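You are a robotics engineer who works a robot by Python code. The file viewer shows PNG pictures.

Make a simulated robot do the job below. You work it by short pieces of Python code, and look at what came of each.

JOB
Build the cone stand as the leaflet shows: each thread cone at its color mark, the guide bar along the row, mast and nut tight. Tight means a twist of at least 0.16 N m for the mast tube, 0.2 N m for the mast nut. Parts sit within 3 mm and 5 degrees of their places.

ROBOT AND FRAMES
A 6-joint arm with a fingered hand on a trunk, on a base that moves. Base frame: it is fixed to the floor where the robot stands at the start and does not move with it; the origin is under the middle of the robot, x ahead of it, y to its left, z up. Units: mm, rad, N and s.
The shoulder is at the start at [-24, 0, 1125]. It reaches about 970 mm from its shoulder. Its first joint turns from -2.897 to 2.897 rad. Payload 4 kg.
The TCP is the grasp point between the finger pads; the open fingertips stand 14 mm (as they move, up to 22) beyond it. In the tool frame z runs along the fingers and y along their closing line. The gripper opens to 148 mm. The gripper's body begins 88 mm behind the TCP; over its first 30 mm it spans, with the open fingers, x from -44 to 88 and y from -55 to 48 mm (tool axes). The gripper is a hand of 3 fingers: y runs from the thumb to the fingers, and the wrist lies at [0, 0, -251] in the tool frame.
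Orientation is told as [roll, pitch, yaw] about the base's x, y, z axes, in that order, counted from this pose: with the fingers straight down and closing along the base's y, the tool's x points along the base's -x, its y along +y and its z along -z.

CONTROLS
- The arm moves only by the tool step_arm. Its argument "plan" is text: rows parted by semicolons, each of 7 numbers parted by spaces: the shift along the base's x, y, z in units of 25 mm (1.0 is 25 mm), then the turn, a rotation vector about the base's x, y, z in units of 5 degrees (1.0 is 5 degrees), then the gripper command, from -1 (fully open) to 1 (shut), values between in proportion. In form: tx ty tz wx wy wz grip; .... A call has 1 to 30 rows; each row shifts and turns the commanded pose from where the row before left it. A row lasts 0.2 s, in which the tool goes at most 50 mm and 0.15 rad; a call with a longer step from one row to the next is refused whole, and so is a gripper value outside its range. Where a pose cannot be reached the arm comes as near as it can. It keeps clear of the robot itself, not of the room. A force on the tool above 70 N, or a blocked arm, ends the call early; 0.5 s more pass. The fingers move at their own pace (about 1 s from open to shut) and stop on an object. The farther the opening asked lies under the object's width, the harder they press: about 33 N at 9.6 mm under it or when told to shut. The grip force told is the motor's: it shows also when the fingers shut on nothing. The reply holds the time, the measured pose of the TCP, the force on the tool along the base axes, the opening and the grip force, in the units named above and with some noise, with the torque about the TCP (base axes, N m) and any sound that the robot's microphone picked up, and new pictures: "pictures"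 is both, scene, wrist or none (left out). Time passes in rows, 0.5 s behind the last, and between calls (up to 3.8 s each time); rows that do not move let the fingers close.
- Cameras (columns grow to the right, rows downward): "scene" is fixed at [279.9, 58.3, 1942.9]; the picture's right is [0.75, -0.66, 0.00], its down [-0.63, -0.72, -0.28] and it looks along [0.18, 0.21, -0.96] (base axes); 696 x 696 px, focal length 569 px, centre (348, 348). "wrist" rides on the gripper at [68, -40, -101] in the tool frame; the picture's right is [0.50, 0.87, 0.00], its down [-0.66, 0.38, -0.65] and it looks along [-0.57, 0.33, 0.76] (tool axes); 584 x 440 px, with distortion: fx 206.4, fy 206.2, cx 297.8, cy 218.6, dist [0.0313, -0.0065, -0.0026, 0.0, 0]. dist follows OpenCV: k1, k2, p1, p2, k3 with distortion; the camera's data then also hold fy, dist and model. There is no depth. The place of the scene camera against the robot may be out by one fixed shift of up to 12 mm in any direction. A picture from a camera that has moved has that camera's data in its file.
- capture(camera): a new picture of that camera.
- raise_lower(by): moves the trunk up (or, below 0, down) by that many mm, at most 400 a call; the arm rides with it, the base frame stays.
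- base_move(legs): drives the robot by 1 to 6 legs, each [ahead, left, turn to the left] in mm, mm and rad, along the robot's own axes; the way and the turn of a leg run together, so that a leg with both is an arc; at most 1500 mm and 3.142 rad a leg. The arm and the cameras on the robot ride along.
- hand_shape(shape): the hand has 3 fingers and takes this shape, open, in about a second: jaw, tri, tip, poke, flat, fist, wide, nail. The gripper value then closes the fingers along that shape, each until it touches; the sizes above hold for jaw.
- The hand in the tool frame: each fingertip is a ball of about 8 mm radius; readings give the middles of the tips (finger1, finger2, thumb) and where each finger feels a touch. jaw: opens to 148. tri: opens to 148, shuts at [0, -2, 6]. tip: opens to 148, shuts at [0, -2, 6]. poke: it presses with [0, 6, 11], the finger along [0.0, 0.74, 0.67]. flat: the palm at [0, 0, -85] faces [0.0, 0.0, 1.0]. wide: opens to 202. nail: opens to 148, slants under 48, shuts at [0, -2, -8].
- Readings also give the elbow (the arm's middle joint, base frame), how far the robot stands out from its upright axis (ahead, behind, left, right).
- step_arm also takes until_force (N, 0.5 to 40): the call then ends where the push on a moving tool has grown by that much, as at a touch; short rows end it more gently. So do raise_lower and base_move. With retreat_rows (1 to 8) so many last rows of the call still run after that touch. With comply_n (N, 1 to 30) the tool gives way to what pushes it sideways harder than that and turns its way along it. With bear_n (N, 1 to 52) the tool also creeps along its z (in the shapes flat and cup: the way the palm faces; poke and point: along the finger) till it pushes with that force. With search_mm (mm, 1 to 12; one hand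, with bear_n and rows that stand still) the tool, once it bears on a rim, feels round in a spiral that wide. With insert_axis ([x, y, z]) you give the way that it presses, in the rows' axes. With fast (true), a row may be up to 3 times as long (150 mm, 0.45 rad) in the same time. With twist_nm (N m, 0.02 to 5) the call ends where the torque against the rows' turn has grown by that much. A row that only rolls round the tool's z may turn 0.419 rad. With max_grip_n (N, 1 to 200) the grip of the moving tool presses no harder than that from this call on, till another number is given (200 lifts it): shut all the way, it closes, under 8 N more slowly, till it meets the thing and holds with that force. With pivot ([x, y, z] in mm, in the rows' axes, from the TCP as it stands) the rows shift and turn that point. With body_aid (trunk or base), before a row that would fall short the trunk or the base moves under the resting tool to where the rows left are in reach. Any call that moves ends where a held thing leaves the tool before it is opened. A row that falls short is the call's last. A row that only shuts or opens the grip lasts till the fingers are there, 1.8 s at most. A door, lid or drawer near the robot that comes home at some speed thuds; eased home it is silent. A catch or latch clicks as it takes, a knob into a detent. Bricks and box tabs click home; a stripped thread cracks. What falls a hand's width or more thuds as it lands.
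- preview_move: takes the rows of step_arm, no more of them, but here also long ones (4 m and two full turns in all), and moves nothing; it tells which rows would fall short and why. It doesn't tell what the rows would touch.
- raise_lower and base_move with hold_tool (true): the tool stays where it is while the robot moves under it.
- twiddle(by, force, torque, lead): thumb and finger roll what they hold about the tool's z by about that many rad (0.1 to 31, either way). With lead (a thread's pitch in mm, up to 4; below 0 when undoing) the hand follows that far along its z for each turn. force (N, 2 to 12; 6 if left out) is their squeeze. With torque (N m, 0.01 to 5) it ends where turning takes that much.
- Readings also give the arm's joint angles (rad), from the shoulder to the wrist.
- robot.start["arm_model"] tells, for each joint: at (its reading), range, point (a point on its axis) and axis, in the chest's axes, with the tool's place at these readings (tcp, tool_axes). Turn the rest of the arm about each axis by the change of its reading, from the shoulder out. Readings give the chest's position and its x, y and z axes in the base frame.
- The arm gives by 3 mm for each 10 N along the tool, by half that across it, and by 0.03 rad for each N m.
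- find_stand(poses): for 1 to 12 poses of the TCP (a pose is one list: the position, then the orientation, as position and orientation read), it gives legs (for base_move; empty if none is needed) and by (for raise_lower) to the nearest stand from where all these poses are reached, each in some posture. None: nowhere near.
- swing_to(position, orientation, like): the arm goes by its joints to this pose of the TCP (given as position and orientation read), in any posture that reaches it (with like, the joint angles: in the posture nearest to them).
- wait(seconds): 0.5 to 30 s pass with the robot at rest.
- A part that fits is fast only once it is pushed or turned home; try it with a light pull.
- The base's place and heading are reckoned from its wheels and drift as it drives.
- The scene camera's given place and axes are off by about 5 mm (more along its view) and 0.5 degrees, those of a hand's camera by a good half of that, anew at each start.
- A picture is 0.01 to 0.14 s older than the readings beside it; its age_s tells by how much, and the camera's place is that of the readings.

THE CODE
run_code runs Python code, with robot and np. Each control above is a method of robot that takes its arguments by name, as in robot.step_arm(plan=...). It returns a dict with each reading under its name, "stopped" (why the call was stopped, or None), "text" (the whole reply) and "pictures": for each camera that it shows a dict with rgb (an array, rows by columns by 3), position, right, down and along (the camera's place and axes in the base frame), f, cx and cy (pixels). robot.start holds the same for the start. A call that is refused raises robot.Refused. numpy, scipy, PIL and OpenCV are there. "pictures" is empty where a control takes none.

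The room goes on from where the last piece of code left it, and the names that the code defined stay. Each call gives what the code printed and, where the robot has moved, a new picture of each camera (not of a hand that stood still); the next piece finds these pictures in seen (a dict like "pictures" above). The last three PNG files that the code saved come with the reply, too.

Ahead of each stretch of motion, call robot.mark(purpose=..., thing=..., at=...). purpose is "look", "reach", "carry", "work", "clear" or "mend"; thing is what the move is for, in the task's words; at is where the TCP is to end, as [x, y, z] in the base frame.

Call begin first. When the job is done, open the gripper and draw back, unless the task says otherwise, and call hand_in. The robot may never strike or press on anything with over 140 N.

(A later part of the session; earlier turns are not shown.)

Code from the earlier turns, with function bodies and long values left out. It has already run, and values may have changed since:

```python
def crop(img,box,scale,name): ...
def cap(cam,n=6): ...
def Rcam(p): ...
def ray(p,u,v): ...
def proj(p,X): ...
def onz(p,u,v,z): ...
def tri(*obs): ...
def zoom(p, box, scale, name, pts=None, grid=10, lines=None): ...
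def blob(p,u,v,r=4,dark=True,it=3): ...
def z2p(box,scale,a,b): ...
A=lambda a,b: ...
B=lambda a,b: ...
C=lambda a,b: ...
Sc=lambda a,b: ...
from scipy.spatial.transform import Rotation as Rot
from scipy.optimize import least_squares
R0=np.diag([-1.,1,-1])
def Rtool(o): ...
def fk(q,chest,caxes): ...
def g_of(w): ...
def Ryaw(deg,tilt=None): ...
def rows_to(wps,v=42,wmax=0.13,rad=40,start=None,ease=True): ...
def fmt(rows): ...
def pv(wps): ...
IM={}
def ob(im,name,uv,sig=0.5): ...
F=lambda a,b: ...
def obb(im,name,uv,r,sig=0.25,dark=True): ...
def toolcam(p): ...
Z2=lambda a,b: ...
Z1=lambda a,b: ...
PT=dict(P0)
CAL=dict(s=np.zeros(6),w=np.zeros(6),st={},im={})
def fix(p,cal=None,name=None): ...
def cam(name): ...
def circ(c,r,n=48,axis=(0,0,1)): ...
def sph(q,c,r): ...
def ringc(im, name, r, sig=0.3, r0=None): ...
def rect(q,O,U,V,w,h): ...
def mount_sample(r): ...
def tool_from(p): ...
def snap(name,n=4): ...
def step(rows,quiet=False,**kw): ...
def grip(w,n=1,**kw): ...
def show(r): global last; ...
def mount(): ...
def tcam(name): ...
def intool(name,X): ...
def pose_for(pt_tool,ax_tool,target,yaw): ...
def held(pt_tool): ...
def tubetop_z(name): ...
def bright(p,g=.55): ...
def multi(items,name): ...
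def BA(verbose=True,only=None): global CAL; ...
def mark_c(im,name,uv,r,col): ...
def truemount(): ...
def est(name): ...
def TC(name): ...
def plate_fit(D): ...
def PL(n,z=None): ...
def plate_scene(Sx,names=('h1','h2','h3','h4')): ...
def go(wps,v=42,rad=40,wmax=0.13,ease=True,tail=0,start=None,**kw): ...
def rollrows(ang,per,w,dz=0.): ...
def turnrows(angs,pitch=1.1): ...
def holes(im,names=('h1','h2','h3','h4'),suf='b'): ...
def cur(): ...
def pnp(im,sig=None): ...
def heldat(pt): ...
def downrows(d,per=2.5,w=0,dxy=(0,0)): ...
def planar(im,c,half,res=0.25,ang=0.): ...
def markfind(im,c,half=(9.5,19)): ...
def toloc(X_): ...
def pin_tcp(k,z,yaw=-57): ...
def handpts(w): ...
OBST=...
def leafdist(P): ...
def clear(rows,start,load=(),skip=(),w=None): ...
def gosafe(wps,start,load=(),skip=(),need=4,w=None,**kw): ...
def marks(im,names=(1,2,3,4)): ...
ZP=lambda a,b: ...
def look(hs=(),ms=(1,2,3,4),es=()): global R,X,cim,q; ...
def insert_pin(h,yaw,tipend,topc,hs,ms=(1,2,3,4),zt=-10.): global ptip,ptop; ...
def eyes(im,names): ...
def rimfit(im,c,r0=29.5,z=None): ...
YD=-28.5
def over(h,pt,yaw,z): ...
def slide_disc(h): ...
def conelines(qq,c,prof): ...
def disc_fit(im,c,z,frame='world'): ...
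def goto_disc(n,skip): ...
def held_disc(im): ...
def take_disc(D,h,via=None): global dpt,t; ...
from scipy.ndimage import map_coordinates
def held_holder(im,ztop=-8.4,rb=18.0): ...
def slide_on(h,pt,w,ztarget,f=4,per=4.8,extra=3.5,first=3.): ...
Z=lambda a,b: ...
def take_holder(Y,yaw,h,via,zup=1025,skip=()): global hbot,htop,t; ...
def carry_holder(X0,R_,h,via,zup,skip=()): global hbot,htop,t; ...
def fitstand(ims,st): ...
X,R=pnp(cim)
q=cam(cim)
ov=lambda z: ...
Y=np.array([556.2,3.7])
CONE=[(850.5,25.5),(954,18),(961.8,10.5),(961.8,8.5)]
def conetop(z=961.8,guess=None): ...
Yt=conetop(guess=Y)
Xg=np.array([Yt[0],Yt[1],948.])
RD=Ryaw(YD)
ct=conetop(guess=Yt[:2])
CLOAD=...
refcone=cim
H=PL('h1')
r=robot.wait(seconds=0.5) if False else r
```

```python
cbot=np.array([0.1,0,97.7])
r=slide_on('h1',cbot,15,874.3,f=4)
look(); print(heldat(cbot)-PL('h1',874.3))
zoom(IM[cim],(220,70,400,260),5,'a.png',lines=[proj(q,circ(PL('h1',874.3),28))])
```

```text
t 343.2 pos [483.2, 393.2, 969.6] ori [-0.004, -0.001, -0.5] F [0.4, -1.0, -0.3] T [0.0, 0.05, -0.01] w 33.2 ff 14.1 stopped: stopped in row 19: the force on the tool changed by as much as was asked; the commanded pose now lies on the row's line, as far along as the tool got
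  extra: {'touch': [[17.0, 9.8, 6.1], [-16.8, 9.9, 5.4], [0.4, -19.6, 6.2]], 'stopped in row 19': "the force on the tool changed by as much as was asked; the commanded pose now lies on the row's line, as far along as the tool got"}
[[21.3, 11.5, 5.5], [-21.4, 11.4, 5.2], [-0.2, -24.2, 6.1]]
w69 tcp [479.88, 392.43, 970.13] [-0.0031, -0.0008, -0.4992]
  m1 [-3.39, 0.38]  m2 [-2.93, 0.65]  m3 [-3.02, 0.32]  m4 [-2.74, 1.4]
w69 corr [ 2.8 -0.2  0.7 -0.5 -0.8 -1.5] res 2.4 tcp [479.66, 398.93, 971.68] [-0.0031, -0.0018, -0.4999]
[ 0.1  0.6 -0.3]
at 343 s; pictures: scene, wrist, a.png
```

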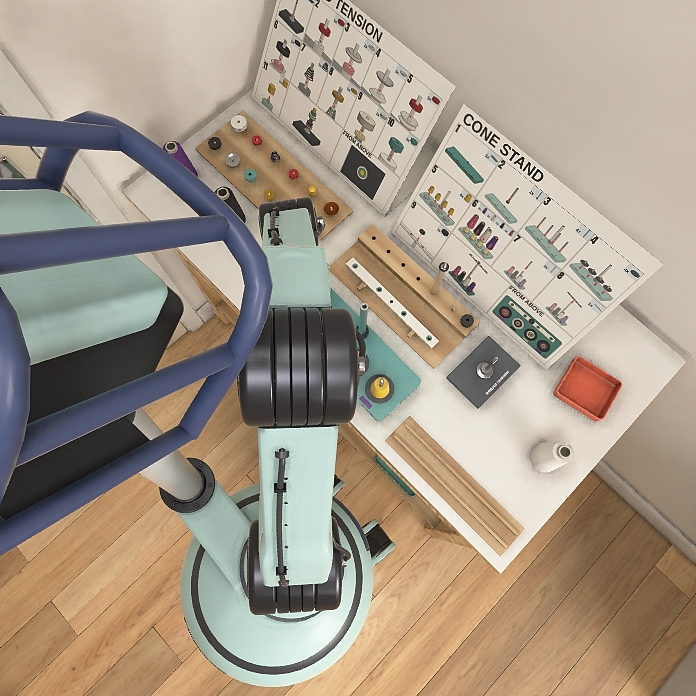

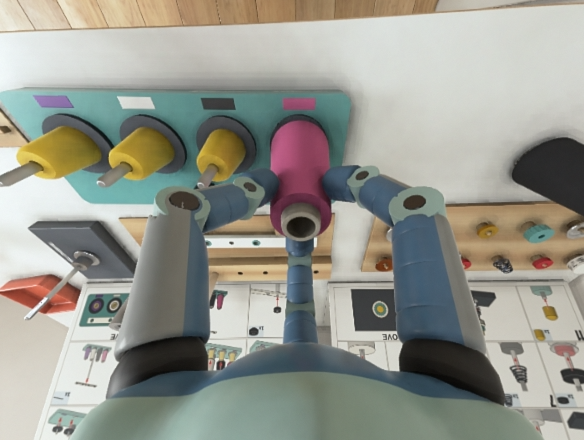

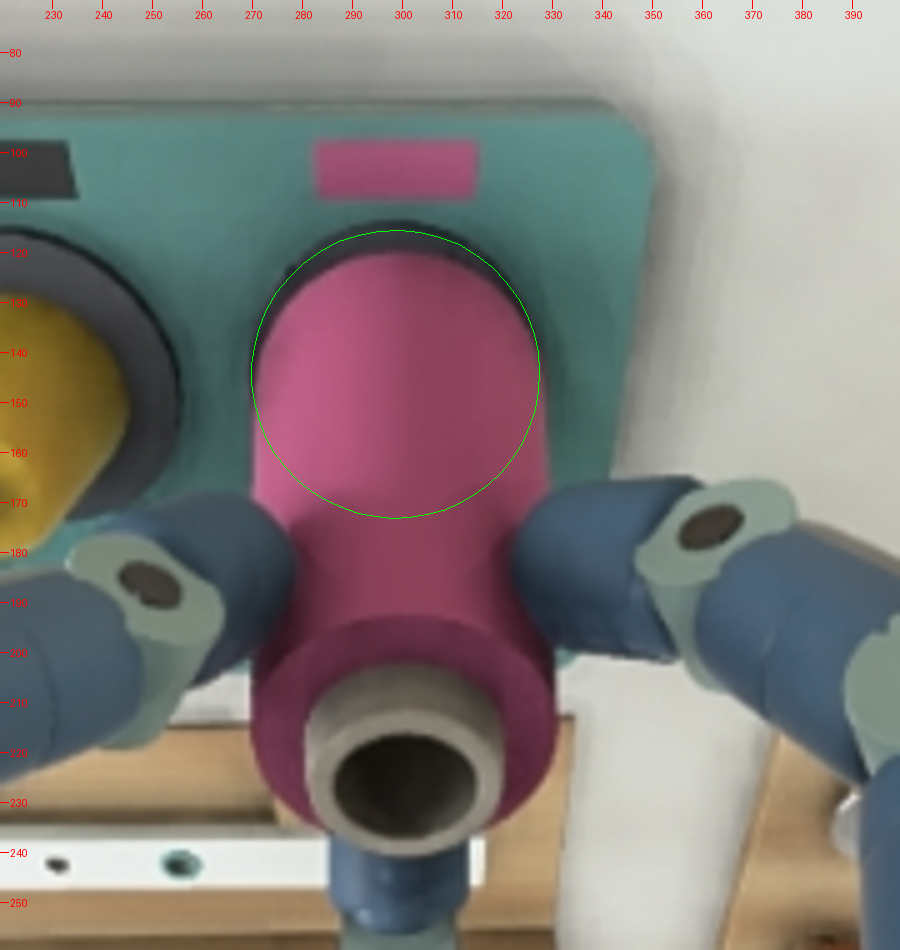

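```python
robot.mark(purpose='clear',thing='pink thread cone',at=[479,398,1060])
r=grip(52)
OBST['c1']=(*PL('h1')[:2],20,988)
robot.mark(purpose='reach',thing='white thread cone',at=[631,-110,948])
Y=np.array([631,-109.6])
r=gosafe([((X[0],X[1],1065),RD,54),((520,170,1068),RD,60),((Y[0],Y[1]+10,1035),RD,60),((Y[0],Y[1],998),RD,60)],(X,R),skip=('c1','pin1'),v=42,rad=[35,60,20])
look(ms=()); print(X); Yt=conetop(963.5,guess=Y)
zoom(IM[cim],(220,80,400,260),5,'a.png',lines=conelines(q,Y,CONE))
```

```text
t 344.2 pos [483.3, 393.4, 969.8] ori [-0.002, -0.001, -0.5] F [-0.4, 0.1, 0.1] T [0.0, 0.0, 0.0] w 52.1 ff 0.0 stopped: None
  extra: {'mean force': [-0.14, -0.2, 0.16]}
clearance {'white': (26, 17)}
t 348.2 pos [635.6, -115.9, 996.7] ori [0.003, 0.0, -0.499] F [-0.5, 0.5, -0.1] T [-0.01, 0.0, 0.0] w 58.2 ff 0.1 stopped: None
w70 tcp [632.84, -115.23, 998.27] [0.0024, 0.0004, -0.498]
[ 630.2 -108.3  999.1]
cone top [ 631.  -107.8  963.5] r 8.18 36 0.21
at 348 s; pictures: scene, wrist, a.png
```

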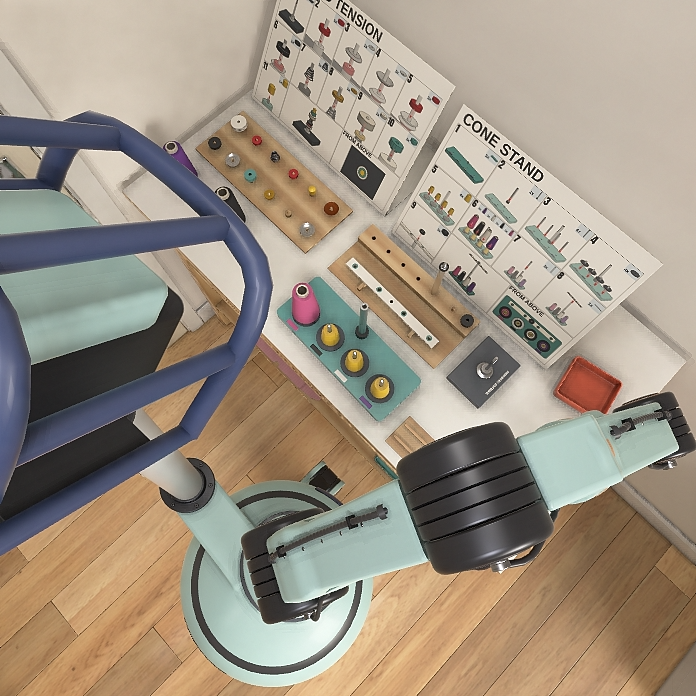

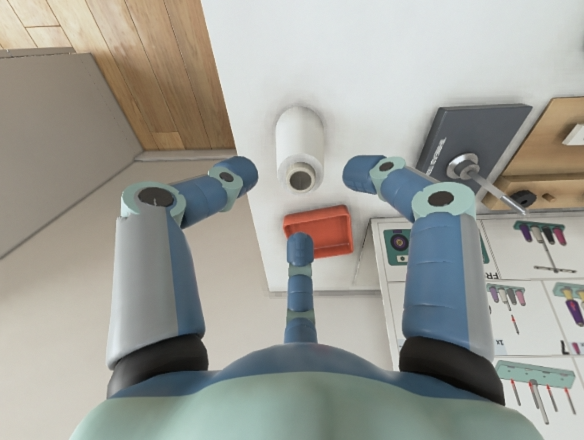

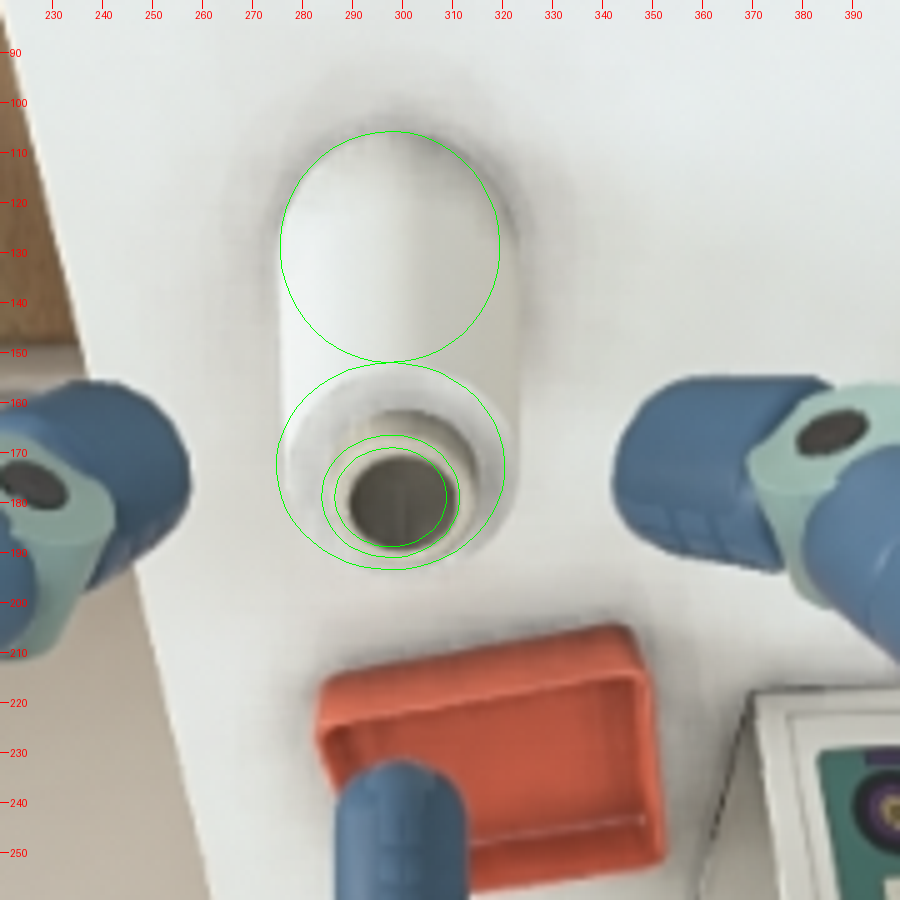

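```python
def take_cone(Yt,name,yaw=YD):
    global Xg,refcone
    Xg=np.array([Yt[0],Yt[1],948.]); Rg=Ryaw(yaw)
    r=gosafe([(Xg,Rg,60)],(X,R),v=26,skip=(name,))
    r=grip(15,max_grip_n=14); print(r['fingertips'])
    if not(r.get('touch') and all(a is not None for a in r['touch']) and 28<r['grip_width']<38): raise RuntimeError('grasp')
    look(ms=()); refcone=cim; del OBST[name]
def hover_pic(h):
    look(); multi([(IM[refcone],(240,90,360,260),5,None),(IM[cim],(240,90,360,260),5,[proj(q,circ(PL(h,874.3),18)),proj(q,circ(PL(h,916.6),12)),proj(q,circ(PL(h,944.3),3))])],'a.png')
take_cone(Yt,'white')
robot.mark(purpose='carry',thing='white thread cone',at=[483,258,972])
H=PL('h3')
r=gosafe([((Xg[0],Xg[1],1045),RD,15),((485,120,1072),RD,15),((H[0]-3,H[1],1070),RD,15),((H[0],H[1],1050),RD,15)],(X,R),load=CLOAD,w=38,v=38,rad=[45,60,10])
hover_pic('h3')
```

```text
clearance {}
t 349.4 pos [635.1, -114.6, 944.0] ori [0.001, 0.0, -0.499] F [0.3, -0.5, 0.4] T [0.0, -0.03, -0.02] w 58.2 ff 0.1 stopped: None
t 350.6 pos [635.2, -114.7, 943.8] ori [0.001, 0.0, -0.499] F [0.1, 0.7, 0.2] T [0.02, 0.0, -0.02] w 35.2 ff 14.2 stopped: None
  extra: {'mean force': [-0.07, -0.3, 0.31], 'touch': [[15.6, 8.4, 6.0], [-17.3, 9.2, 5.2], [-0.1, -18.5, 5.6]]}
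[[19.6, 11.6, 4.9], [-20.5, 11.7, 5.1], [0.9, -23.7, 5.6]]
w71 tcp [635.3, -115.12, 945.1] [0.0034, -0.0009, -0.4981]
clearance {'mast': (29, 15), 'pin4': (28, 13), 'pin3': (13, 15)}
t 354.3 pos [485.9, 250.9, 1051.4] ori [-0.008, 0.001, -0.501] F [0.0, -1.0, -0.3] T [-0.01, 0.01, 0.01] w 34.6 ff 14.0 stopped: None
  extra: {'touch': [[16.1, 8.7, 6.0], [-17.3, 10.3, 6.3], [0.4, -18.2, 6.6]]}
w72 tcp [485.52, 251.19, 1051.4] [-0.0076, -0.0014, -0.4992]
  m1 [-0.02, 0.27]  m2 [0.4, 0.24]  m3 [0.31, -0.13]  m4 [0.51, 0.49]
w72 corr [-0.3 -0.1  0.  -0.2  0.2 -1. ] res 1.1 tcp [482.23, 257.79, 1052.17] [-0.008, -0.0014, -0.4993]
at 354 s; pictures: scene, wrist, a.png
```

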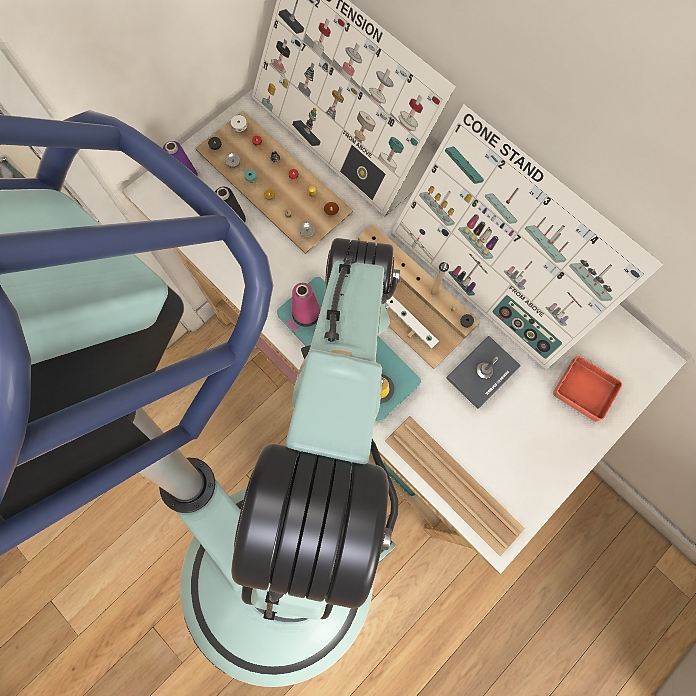

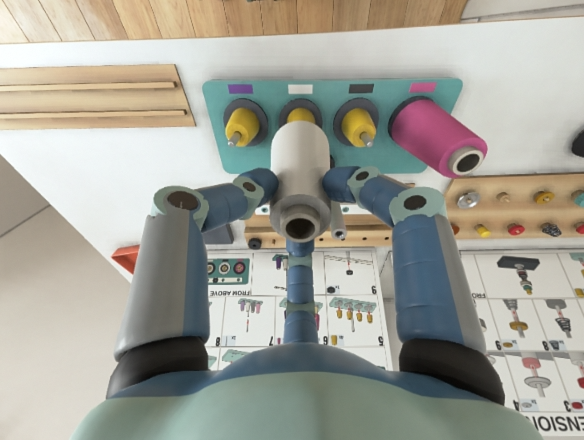

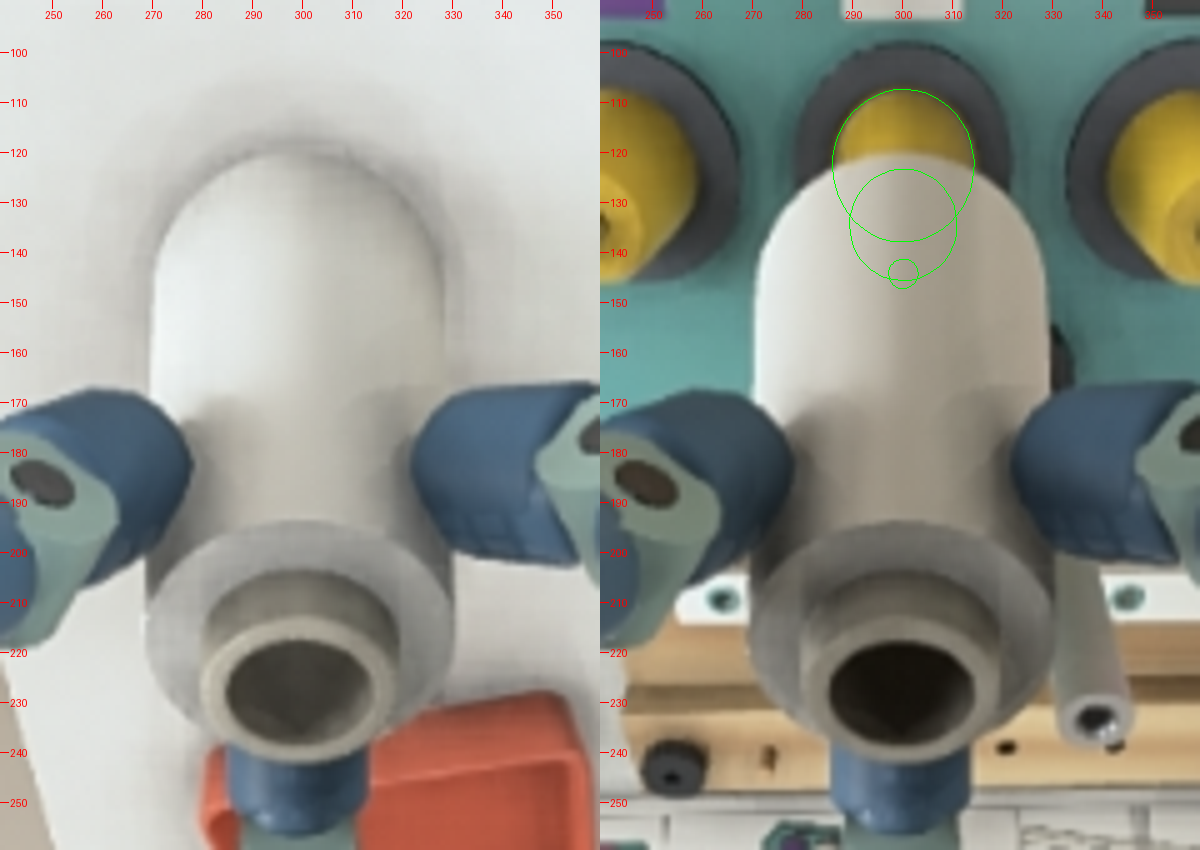

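```python
cbot=np.array([0.3,0.4,95.4])
r=slide_on('h3',cbot,15,874.3,f=4)
look(); print(heldat(cbot)-PL('h3',874.3))
```

```text
t 358.9 pos [487.9, 253.2, 968.7] ori [-0.008, 0.001, -0.501] F [0.3, 0.6, 1.5] T [-0.02, 0.02, 0.01] w 34.6 ff 14.5 stopped: stopped in row 20: the force on the tool changed by as much as was asked; the commanded pose now lies on the row's line, as far along as the tool got
  extra: {'touch': [[16.0, 8.8, 6.2], [-17.0, 9.5, 5.2], [-0.4, -18.3, 6.0]], 'stopped in row 20': "the force on the tool changed by as much as was asked; the commanded pose now lies on the row's line, as far along as the tool got"}
[[20.2, 11.7, 4.9], [-20.5, 11.7, 5.1], [0.9, -23.7, 5.6]]
w73 tcp [486.82, 251.33, 969.91] [-0.0048, 0.0001, -0.4991]
  m1 [0.2, 1.24]  m2 [0.61, 0.76]  m3 [0.47, 0.01]  m4 [0.89, 0.36]
w73 corr [-0.4 -0.3 -0.9 -0.6  0.2 -1.8] res 1.7 tcp [483.45, 257.71, 969.81] [-0.0055, -0.0001, -0.5001]
[ 0.1 -0.3  0.1]
at 359 s; pictures: scene, wrist
```

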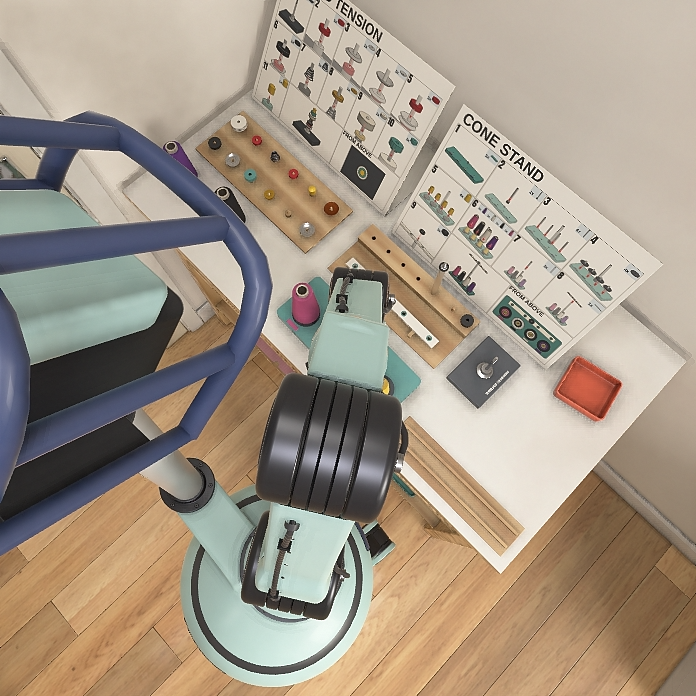

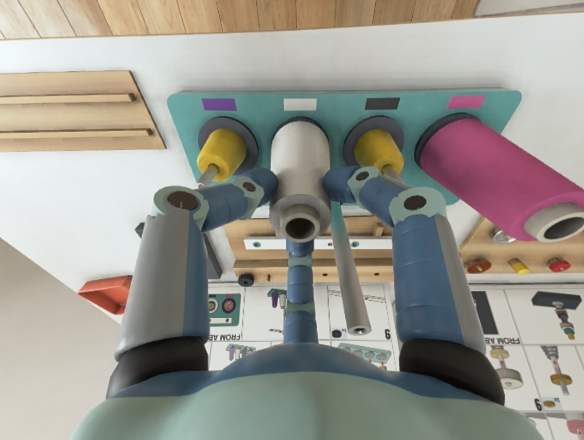

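```python
robot.mark(purpose='clear',thing='white thread cone',at=[483,258,1065])
r=grip(52)
OBST['c3']=(*PL('h3')[:2],20,988)
r=gosafe([((X[0],X[1],1065),RD,54)],(X,R),skip=('c3','pin3'),v=42)
robot.mark(purpose='reach',thing='black thread cone',at=[500,663,948])
r=robot.base_move(legs=[[-68,240,0]]); show(r); print(r['robot x, y, heading'])
STAND=3
look(ms=())
pts=[PT[k] for k in('e1','e2','e3','e4','bc','black','purple','m1','m2','m3','m4')]
zoom(IM[cim],(0,0,584,300),2,'a.png',pts=proj(q,np.array(pts)),grid=20)
```

```text
t 360.1 pos [487.9, 253.2, 968.5] ori [-0.008, 0.001, -0.501] F [-0.8, 0.0, 0.1] T [0.0, 0.03, 0.02] w 53.8 ff 0.0 stopped: None
  extra: {'mean force': [-0.4, -0.08, 0.46]}
clearance {'mast': (16, 0)}
t 361.5 pos [486.5, 250.5, 1063.1] ori [-0.004, -0.002, -0.499] F [0.0, 0.3, 0.4] T [0.02, -0.03, 0.01] w 53.8 ff 0.1 stopped: None
t 364.5 pos [413.5, 498.3, 1062.5] ori [-0.004, -0.002, -0.499] F [0.7, 0.0, -1.2] T [-0.01, -0.03, -0.03] w 53.8 ff 0.1 stopped: None
[152.3, 295.6, 0.004]
w74 tcp [413.7, 497.21, 1064.23] [-0.0032, -0.0022, -0.4985]
at 364 s; pictures: scene, wrist, a.png
```

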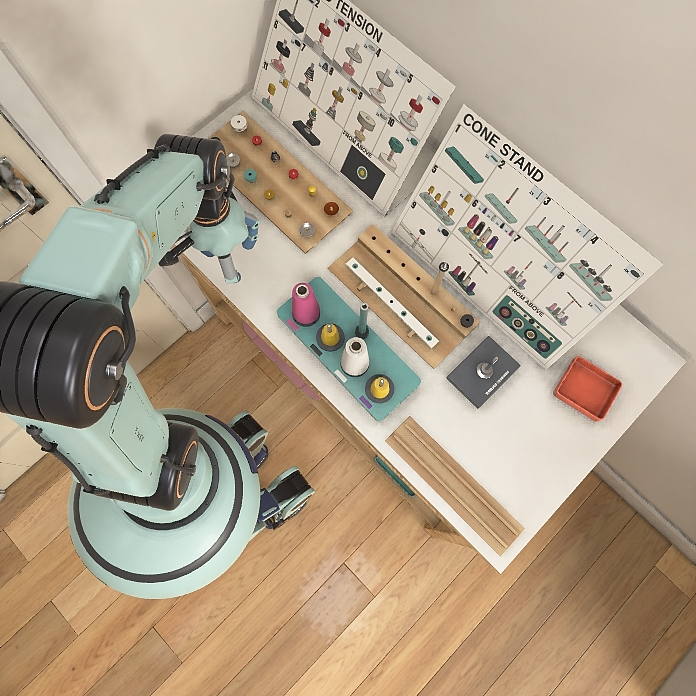

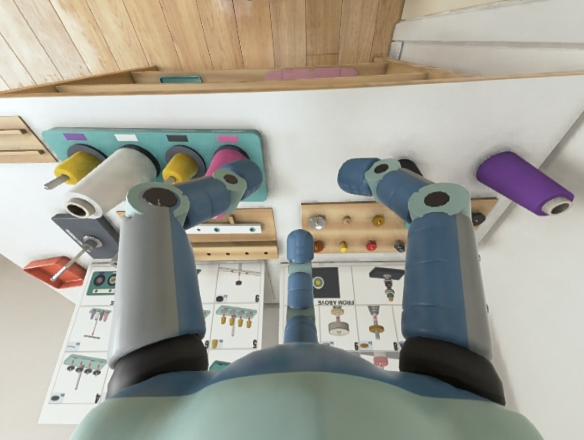

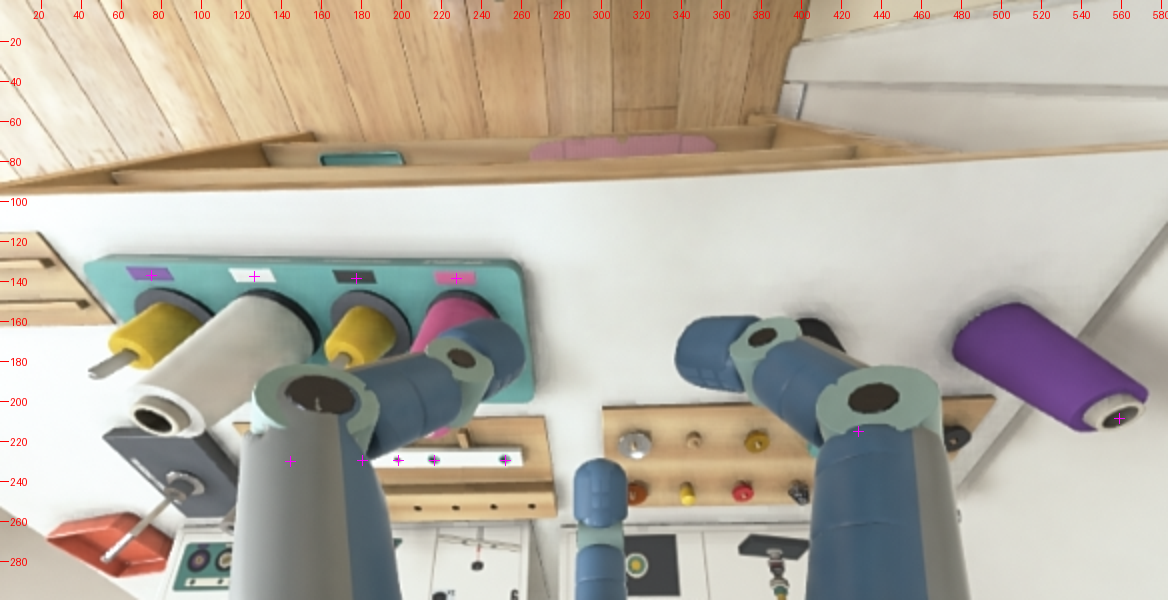

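```python
marks(cim); eyes(cim,('e1','e2','bc')); fitstand([cim],3); X,R=pnp(cim); q=cam(cim)
Y=np.array([500.3,663.2])
r=gosafe([((Y[0]-8,Y[1]-15,1030),RD,60),((Y[0],Y[1],998),RD,60)],(X,R),v=40,rad=[25])
look(ms=()); print(X); Yt=conetop(963.5,guess=Y)
zoom(IM[cim],(220,80,400,260),5,'a.png',lines=conelines(q,Y,CONE))
```

```text
m1 [-0.77, -1.01]  m2 [-0.6, -0.57]  m3 [-0.95, -0.89]  m4 [-0.71, 0.2]
  e1 [-0.24, 1.3]  e2 [-0.24, 1.37]  bc [-0.5, -0.18]
[ 0.7  0.3 -0.6 -0.7  0.6 -0.2] [ 1.2  0.7 -0.2  0.2  0.8  1.  -2.3  0.3 -0.1 -4.4 -0.4 -4.6  0.3  0.5  0.   0.  -0.6 -0.7  0.6 -0. ]
w74 corr [ 0.4  0.2 -0.3 -1.2  1.1  0. ] res 4.2 tcp [414.87, 497.79, 1063.15] [-0.0057, -0.0016, -0.4986]
clearance {'black': (27, 6)}
t 366.2 pos [500.8, 663.9, 997.2] ori [-0.002, -0.003, -0.499] F [0.6, -0.1, -1.2] T [-0.01, -0.01, 0.01] w 59.7 ff 0.1 stopped: None
w75 tcp [499.42, 663.73, 997.89] [-0.003, -0.0045, -0.4956]
[500.3 664.2 997. ]
cone top [498.4 663.4 963.5] r 7.99 36 0.24
at 366 s; pictures: scene, wrist, a.png
```

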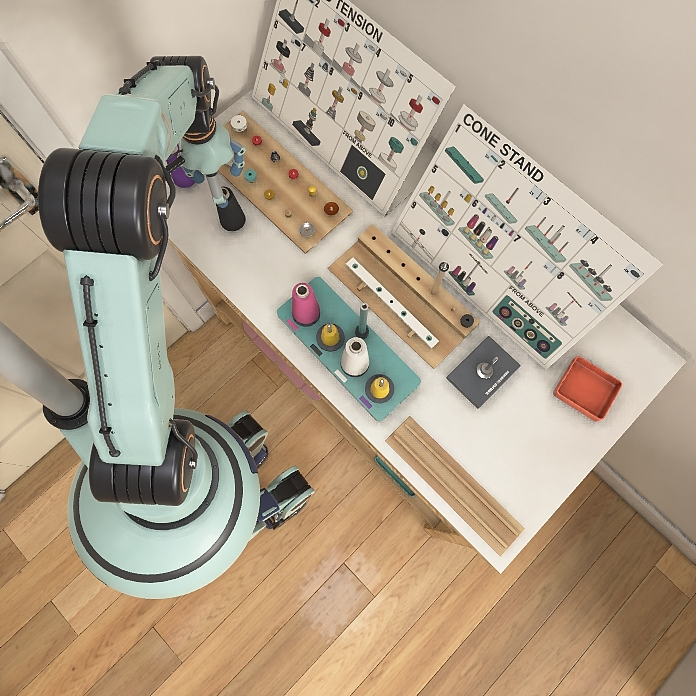

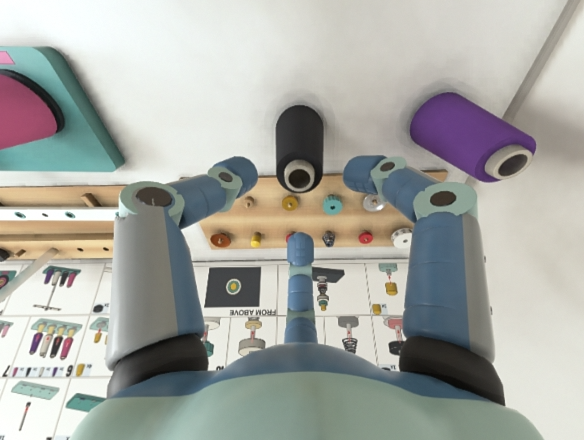

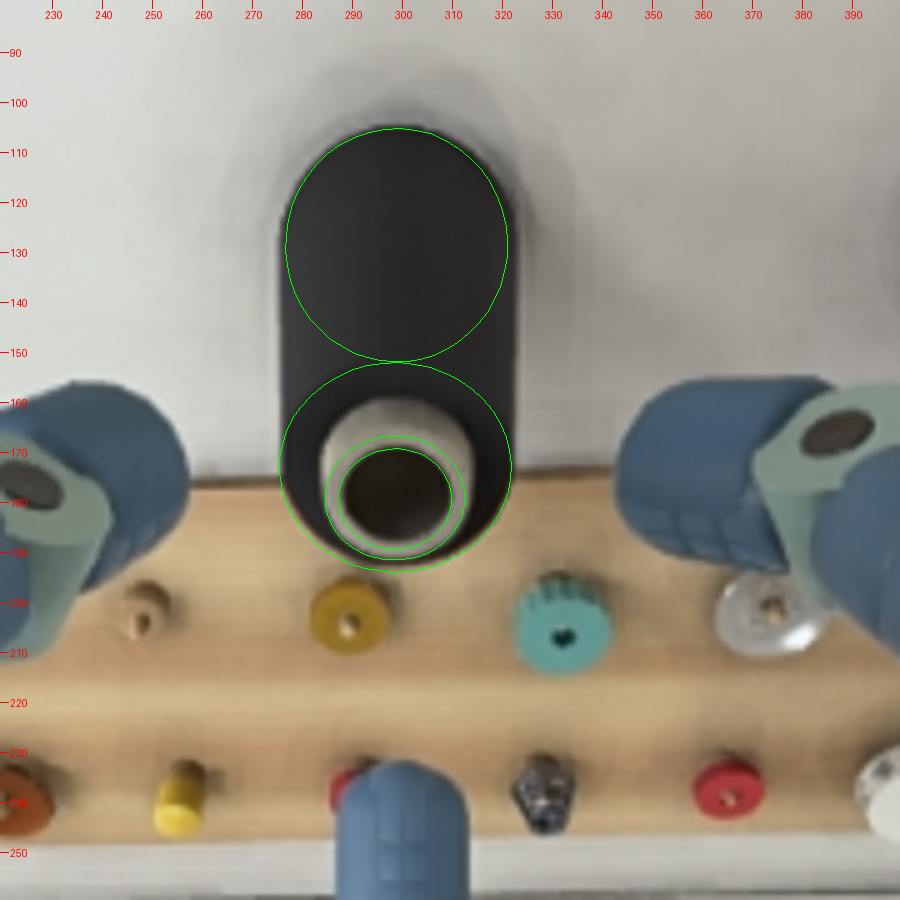

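```python
take_cone(Yt+[0.5,0,0],'black')
zb=X[2]-850.4; print(zb)
CAL['st'][3]=np.array([.7,.6,-.2,0,0,0.])
robot.mark(purpose='carry',thing='black thread cone',at=[481,328,972])
H=PL('h2')
r=gosafe([((Xg[0],Xg[1],1040),RD,15),((479,480,1118),RD,15),((H[0]-2,H[1],1118),RD,15),((H[0],H[1],1050),RD,15)],(X,R),load=CLOAD,w=38,v=38,rad=[45,50,22])
hover_pic('h2')
```

```text
clearance {}
t 367.4 pos [499.9, 662.3, 948.2] ori [0.008, 0.005, -0.499] F [0.7, -0.6, 0.8] T [-0.01, -0.01, -0.04] w 59.7 ff 0.1 stopped: None
t 368.6 pos [499.8, 662.4, 948.0] ori [0.008, 0.005, -0.499] F [0.5, 0.1, -0.1] T [0.01, 0.0, -0.02] w 35.6 ff 9.9 stopped: None
  extra: {'mean force': [0.16, 0.06, 0.55], 'touch': [[16.1, 10.0, 5.8], [-16.7, 8.9, 5.6], [0.7, -20.0, 5.6]]}
[[20.8, 11.7, 4.7], [-21.4, 12.2, 6.3], [-0.2, -25.1, 4.9]]
w76 tcp [497.64, 661.51, 948.88] [0.0091, 0.0041, -0.4997]
97.61969232979652
clearance {'mast': (29, 14), 'pin2': (13, 14), 'c1': (23, 14), 'c3': (23, 13)}
t 372.1 pos [481.7, 329.3, 1049.8] ori [-0.003, -0.001, -0.498] F [0.4, 0.2, 0.4] T [0.0, 0.04, 0.0] w 35.6 ff 14.2 stopped: None
  extra: {'touch': [[15.9, 10.3, 5.6], [-17.4, 9.7, 6.2], [1.6, -19.1, 6.0]]}
w77 tcp [480.44, 329.27, 1051.06] [-0.0013, -0.0016, -0.5002]
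  m1 [-0.27, 0.04]  m2 [-0.16, 0.76]  m3 [-0.39, 0.5]  m4 [-0.08, 1.28]
w77 corr [ 0.  -0.4  1.  -0.4 -0.1 -0.4] res 0.9 tcp [481.18, 329.42, 1051.91] [-0.0015, -0.0018, -0.5006]
at 372 s; pictures: scene, wrist, a.png
```

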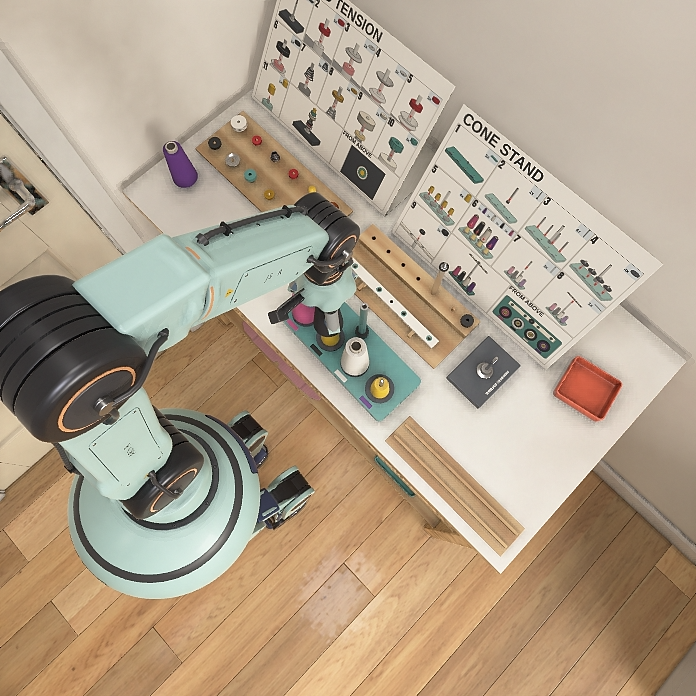

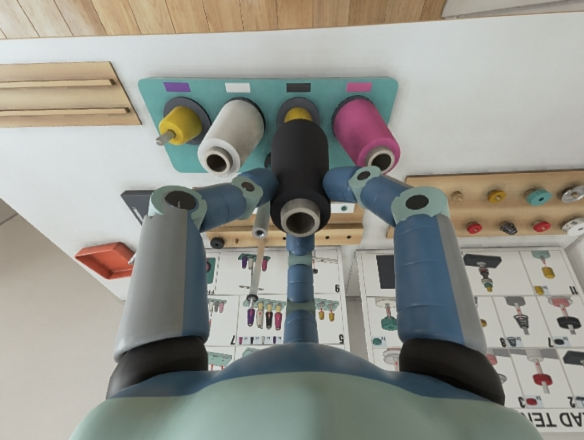

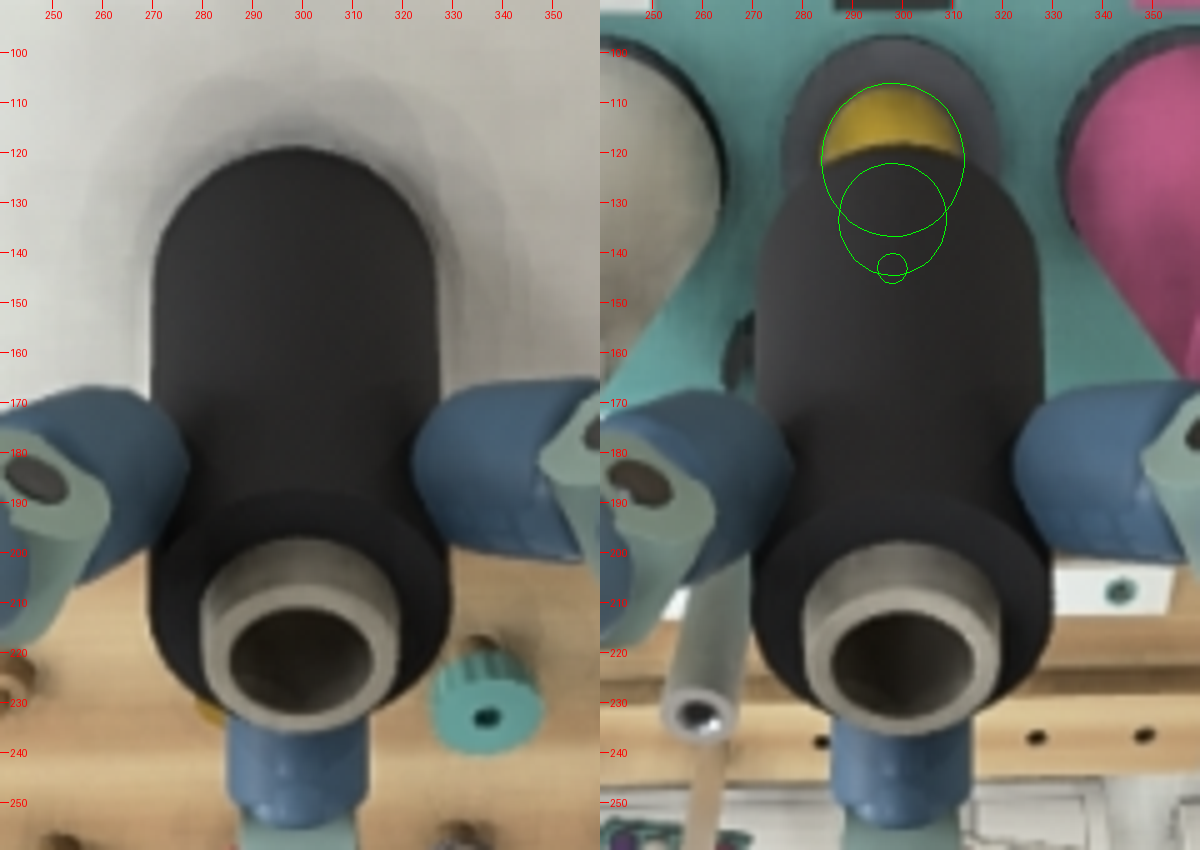

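```python
cbot=np.array([0.3,-0.2,98.8])
r=slide_on('h2',cbot,15,874.3,f=4)
look(); print(heldat(cbot)-PL('h2',874.3))
```

```text
t 376.5 pos [482.3, 327.3, 971.7] ori [-0.001, -0.002, -0.498] F [0.2, 0.4, 1.2] T [-0.02, -0.02, 0.02] w 35.5 ff 13.6 stopped: stopped in row 19: the force on the tool changed by as much as was asked; the commanded pose now lies on the row's line, as far along as the tool got
  extra: {'touch': [[16.5, 10.1, 5.1], [-17.3, 9.5, 6.4], [1.4, -19.1, 4.8]], 'stopped in row 19': "the force on the tool changed by as much as was asked; the commanded pose now lies on the row's line, as far along as the tool got"}
[[20.8, 11.7, 4.7], [-19.3, 12.9, 6.1], [0.1, -23.4, 4.9]]
w78 tcp [481.9, 325.64, 974.08] [-0.0018, -0.0036, -0.5]
  m1 [0.82, -0.92]  m2 [1.03, -1.09]  m3 [0.81, -1.53]  m4 [1.06, -1.03]
w78 corr [-0.8  1.1 -0.2  0.1  0.3 -0.5] res 1.7 tcp [481.77, 327.28, 973.68] [-0.0019, -0.0032, -0.5005]
[ 0.4 -1.1  0.6]
at 377 s; pictures: scene, wrist
```

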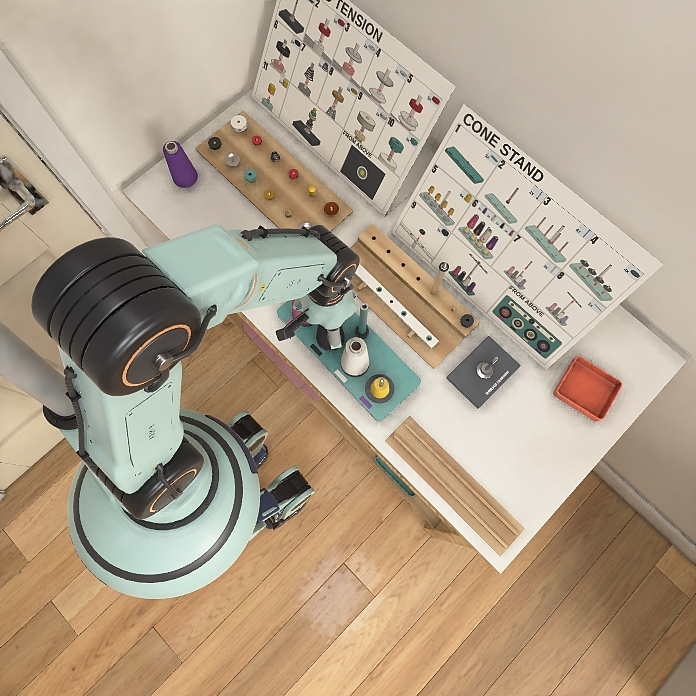

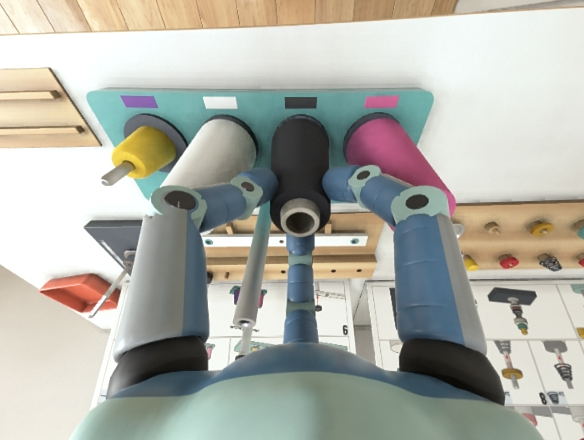

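```python
robot.mark(purpose='clear',thing='black thread cone',at=[481,328,1060])
print(clear([[0]*6+[g_of(50)]],(X,R),skip=('pin2',)))
r=grip(50)
OBST['c2']=(*PL('h2')[:2],20,988)
robot.mark(purpose='reach',thing='purple thread cone',at=[487,812,948])
Y=np.array([486.8,812.5]); RP=Rot.from_rotvec([0.07,0,0])*Ryaw(2)
r=gosafe([((X[0],X[1],1062),RD,50),((480,560,1062),RP,60),((Y[0],Y[1]-20,1030),RP,60),((Y[0],Y[1]-2,998),RP,60)],(X,R),skip=('c2','pin2'),v=40,rad=[25,60,20])
look(ms=()); print(X); Yt=conetop(963,guess=Y)
zoom(IM[cim],(220,80,400,260),5,'a.png',lines=conelines(q,Y,CONE))
```

```text
clearance {'mast': (15, 0), 'c1': (7, 0), 'c3': (6, 0)}
6
t 377.8 pos [482.4, 327.3, 971.7] ori [-0.001, -0.002, -0.498] F [-0.7, -0.1, -0.1] T [-0.01, -0.03, 0.02] w 49.1 ff 0.0 stopped: None
  extra: {'mean force': [0.1, 0.33, 0.27]}
clearance {'mast': (15, 0), 'purple': (25, 16), 'c1': (8, 0), 'c3': (7, 0)}
t 381.7 pos [487.5, 810.2, 996.2] ori [0.069, -0.002, 0.035] F [-0.1, -0.7, -0.1] T [0.0, 0.02, 0.03] w 58.8 ff 0.1 stopped: None
w79 tcp [487.28, 810.21, 998.5] [0.0694, -0.0017, 0.0355]
[488.  810.8 998.3]
cone top [486.9 811.9 963. ] r 8.26 36 0.21
at 382 s; pictures: scene, wrist, a.png
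```

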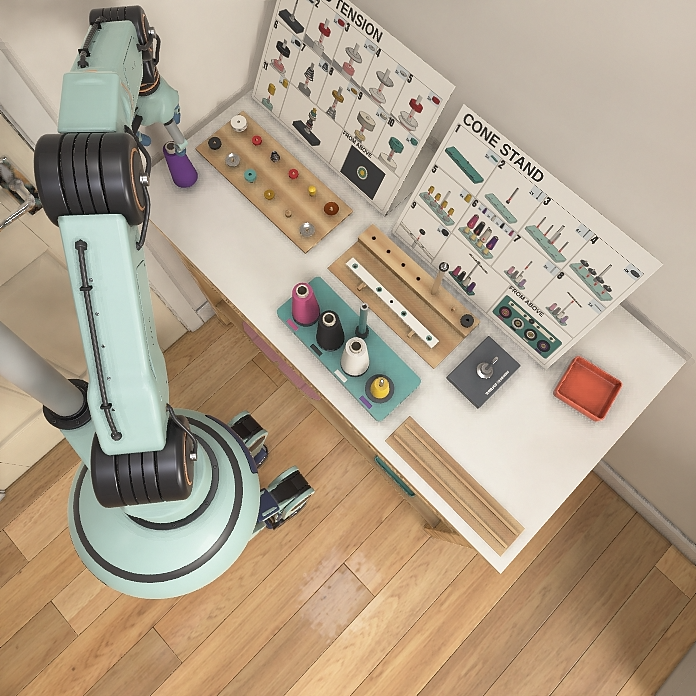

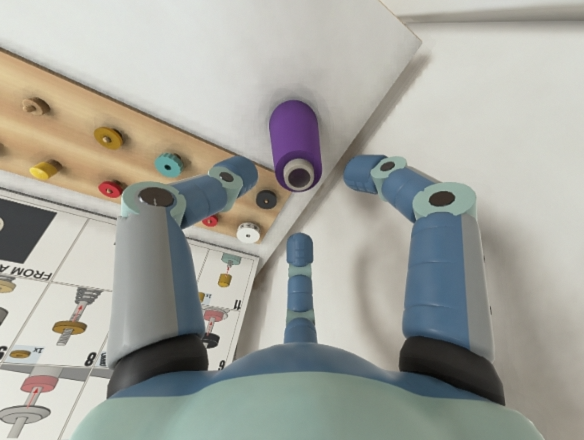

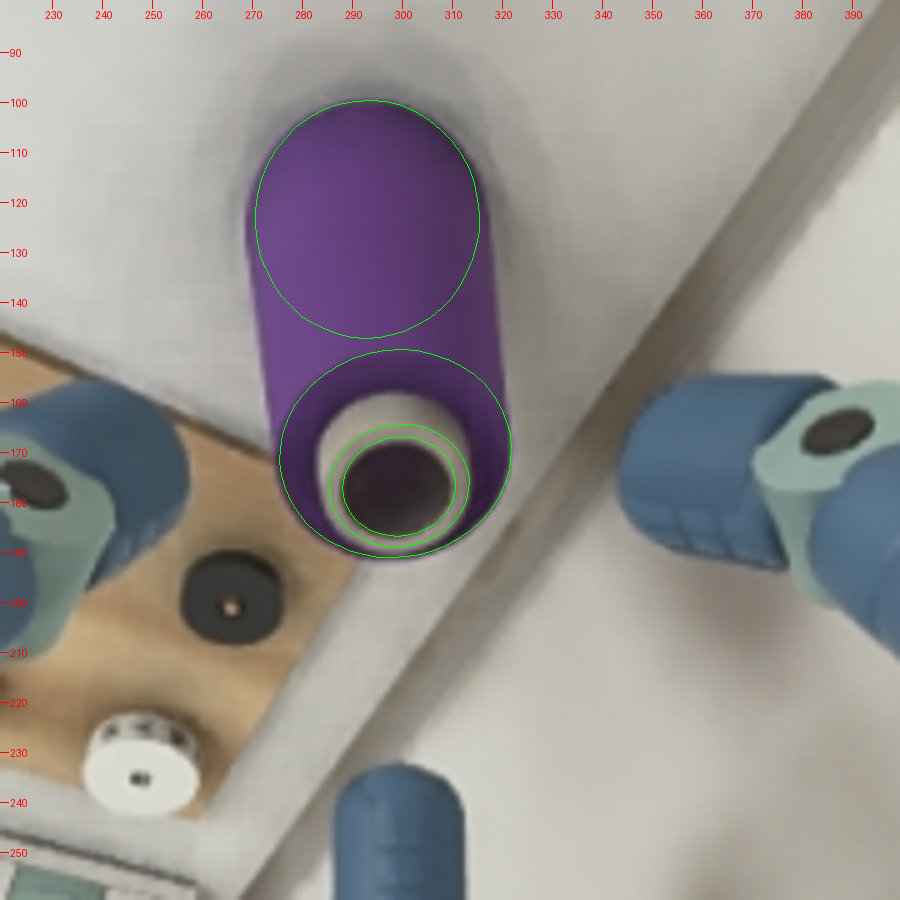

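```python
M=RP.as_matrix()@R0; Xg=np.r_[Yt[:2],942.5]-M[:,2]*5.5
r=gosafe([(Xg,RP,60)],(X,R),v=26,skip=('purple',))
r=grip(15,max_grip_n=14); print(r['fingertips'])
if not(r.get('touch') and all(a is not None for a in r['touch']) and 28<r['grip_width']<38): raise RuntimeError('grasp')
look(ms=()); refcone=cim; del OBST['purple']; Rg=R; M=R.as_matrix()@R0
cbot=M.T@np.array([0,0,-(X[2]-5.5-850.4)])+[0,0,5.5]; print(cbot)
robot.mark(purpose='carry',thing='purple thread cone',at=[485,188,972])
H=PL('h4')[:2]-(M@cbot)[:2]
r=gosafe([((Xg[0],Xg[1]-3,1020),Rg,15),((470,540,1120),Rg,15),((472,260,1120),Rg,15),((H[0],H[1]-4,1118),Rg,15),((H[0],H[1],1050),Rg,15)],(X,R),load=CLOAD,w=38,v=40,rad=[45,70,30,22])
hover_pic('h4')
```

```text
clearance {}
t 382.9 pos [486.6, 811.3, 945.7] ori [0.069, -0.002, 0.035] F [0.0, -0.3, 0.2] T [-0.02, -0.01, 0.02] w 58.8 ff 0.0 stopped: None
t 384.0 pos [486.6, 811.3, 946.0] ori [0.07, -0.001, 0.035] F [-0.4, 0.4, -0.3] T [-0.02, 0.0, -0.02] w 34.4 ff 13.6 stopped: None
  extra: {'mean force': [-0.1, -0.3, 0.55], 'touch': [[15.8, 9.2, 5.9], [-16.9, 8.6, 6.3], [-0.1, -19.0, 6.3]]}
[[20.5, 12.6, 5.1], [-21.6, 11.7, 4.8], [0.6, -23.7, 4.0]]
w80 tcp [485.04, 811.15, 945.51] [0.068, -0.0014, 0.0337]
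[ 0.1 -6.1 94.7]
clearance {'pin4': (9, 21), 'c3': (17, 21)}
t 388.8 pos [486.5, 186.6, 1049.8] ori [0.072, -0.001, 0.035] F [0.3, 0.0, -0.3] T [0.0, 0.02, -0.01] w 34.3 ff 14.2 stopped: None
  extra: {'touch': [[16.0, 9.2, 5.5], [-16.7, 9.0, 6.3], [-0.7, -19.7, 5.2]]}
w81 tcp [485.01, 186.3, 1049.87] [0.0703, -0.002, 0.0355]
  m1 [0.82, -1.59]  m3 [0.98, -0.81]  m4 [1.37, -0.22]
w81 corr [-1.1  0.1  0.9  0.7  0.6 -0.5] res 1.1 tcp [484.6, 187.01, 1050.52] [0.071, -0.0015, 0.035]
at 389 s; pictures: scene, wrist, a.png
```

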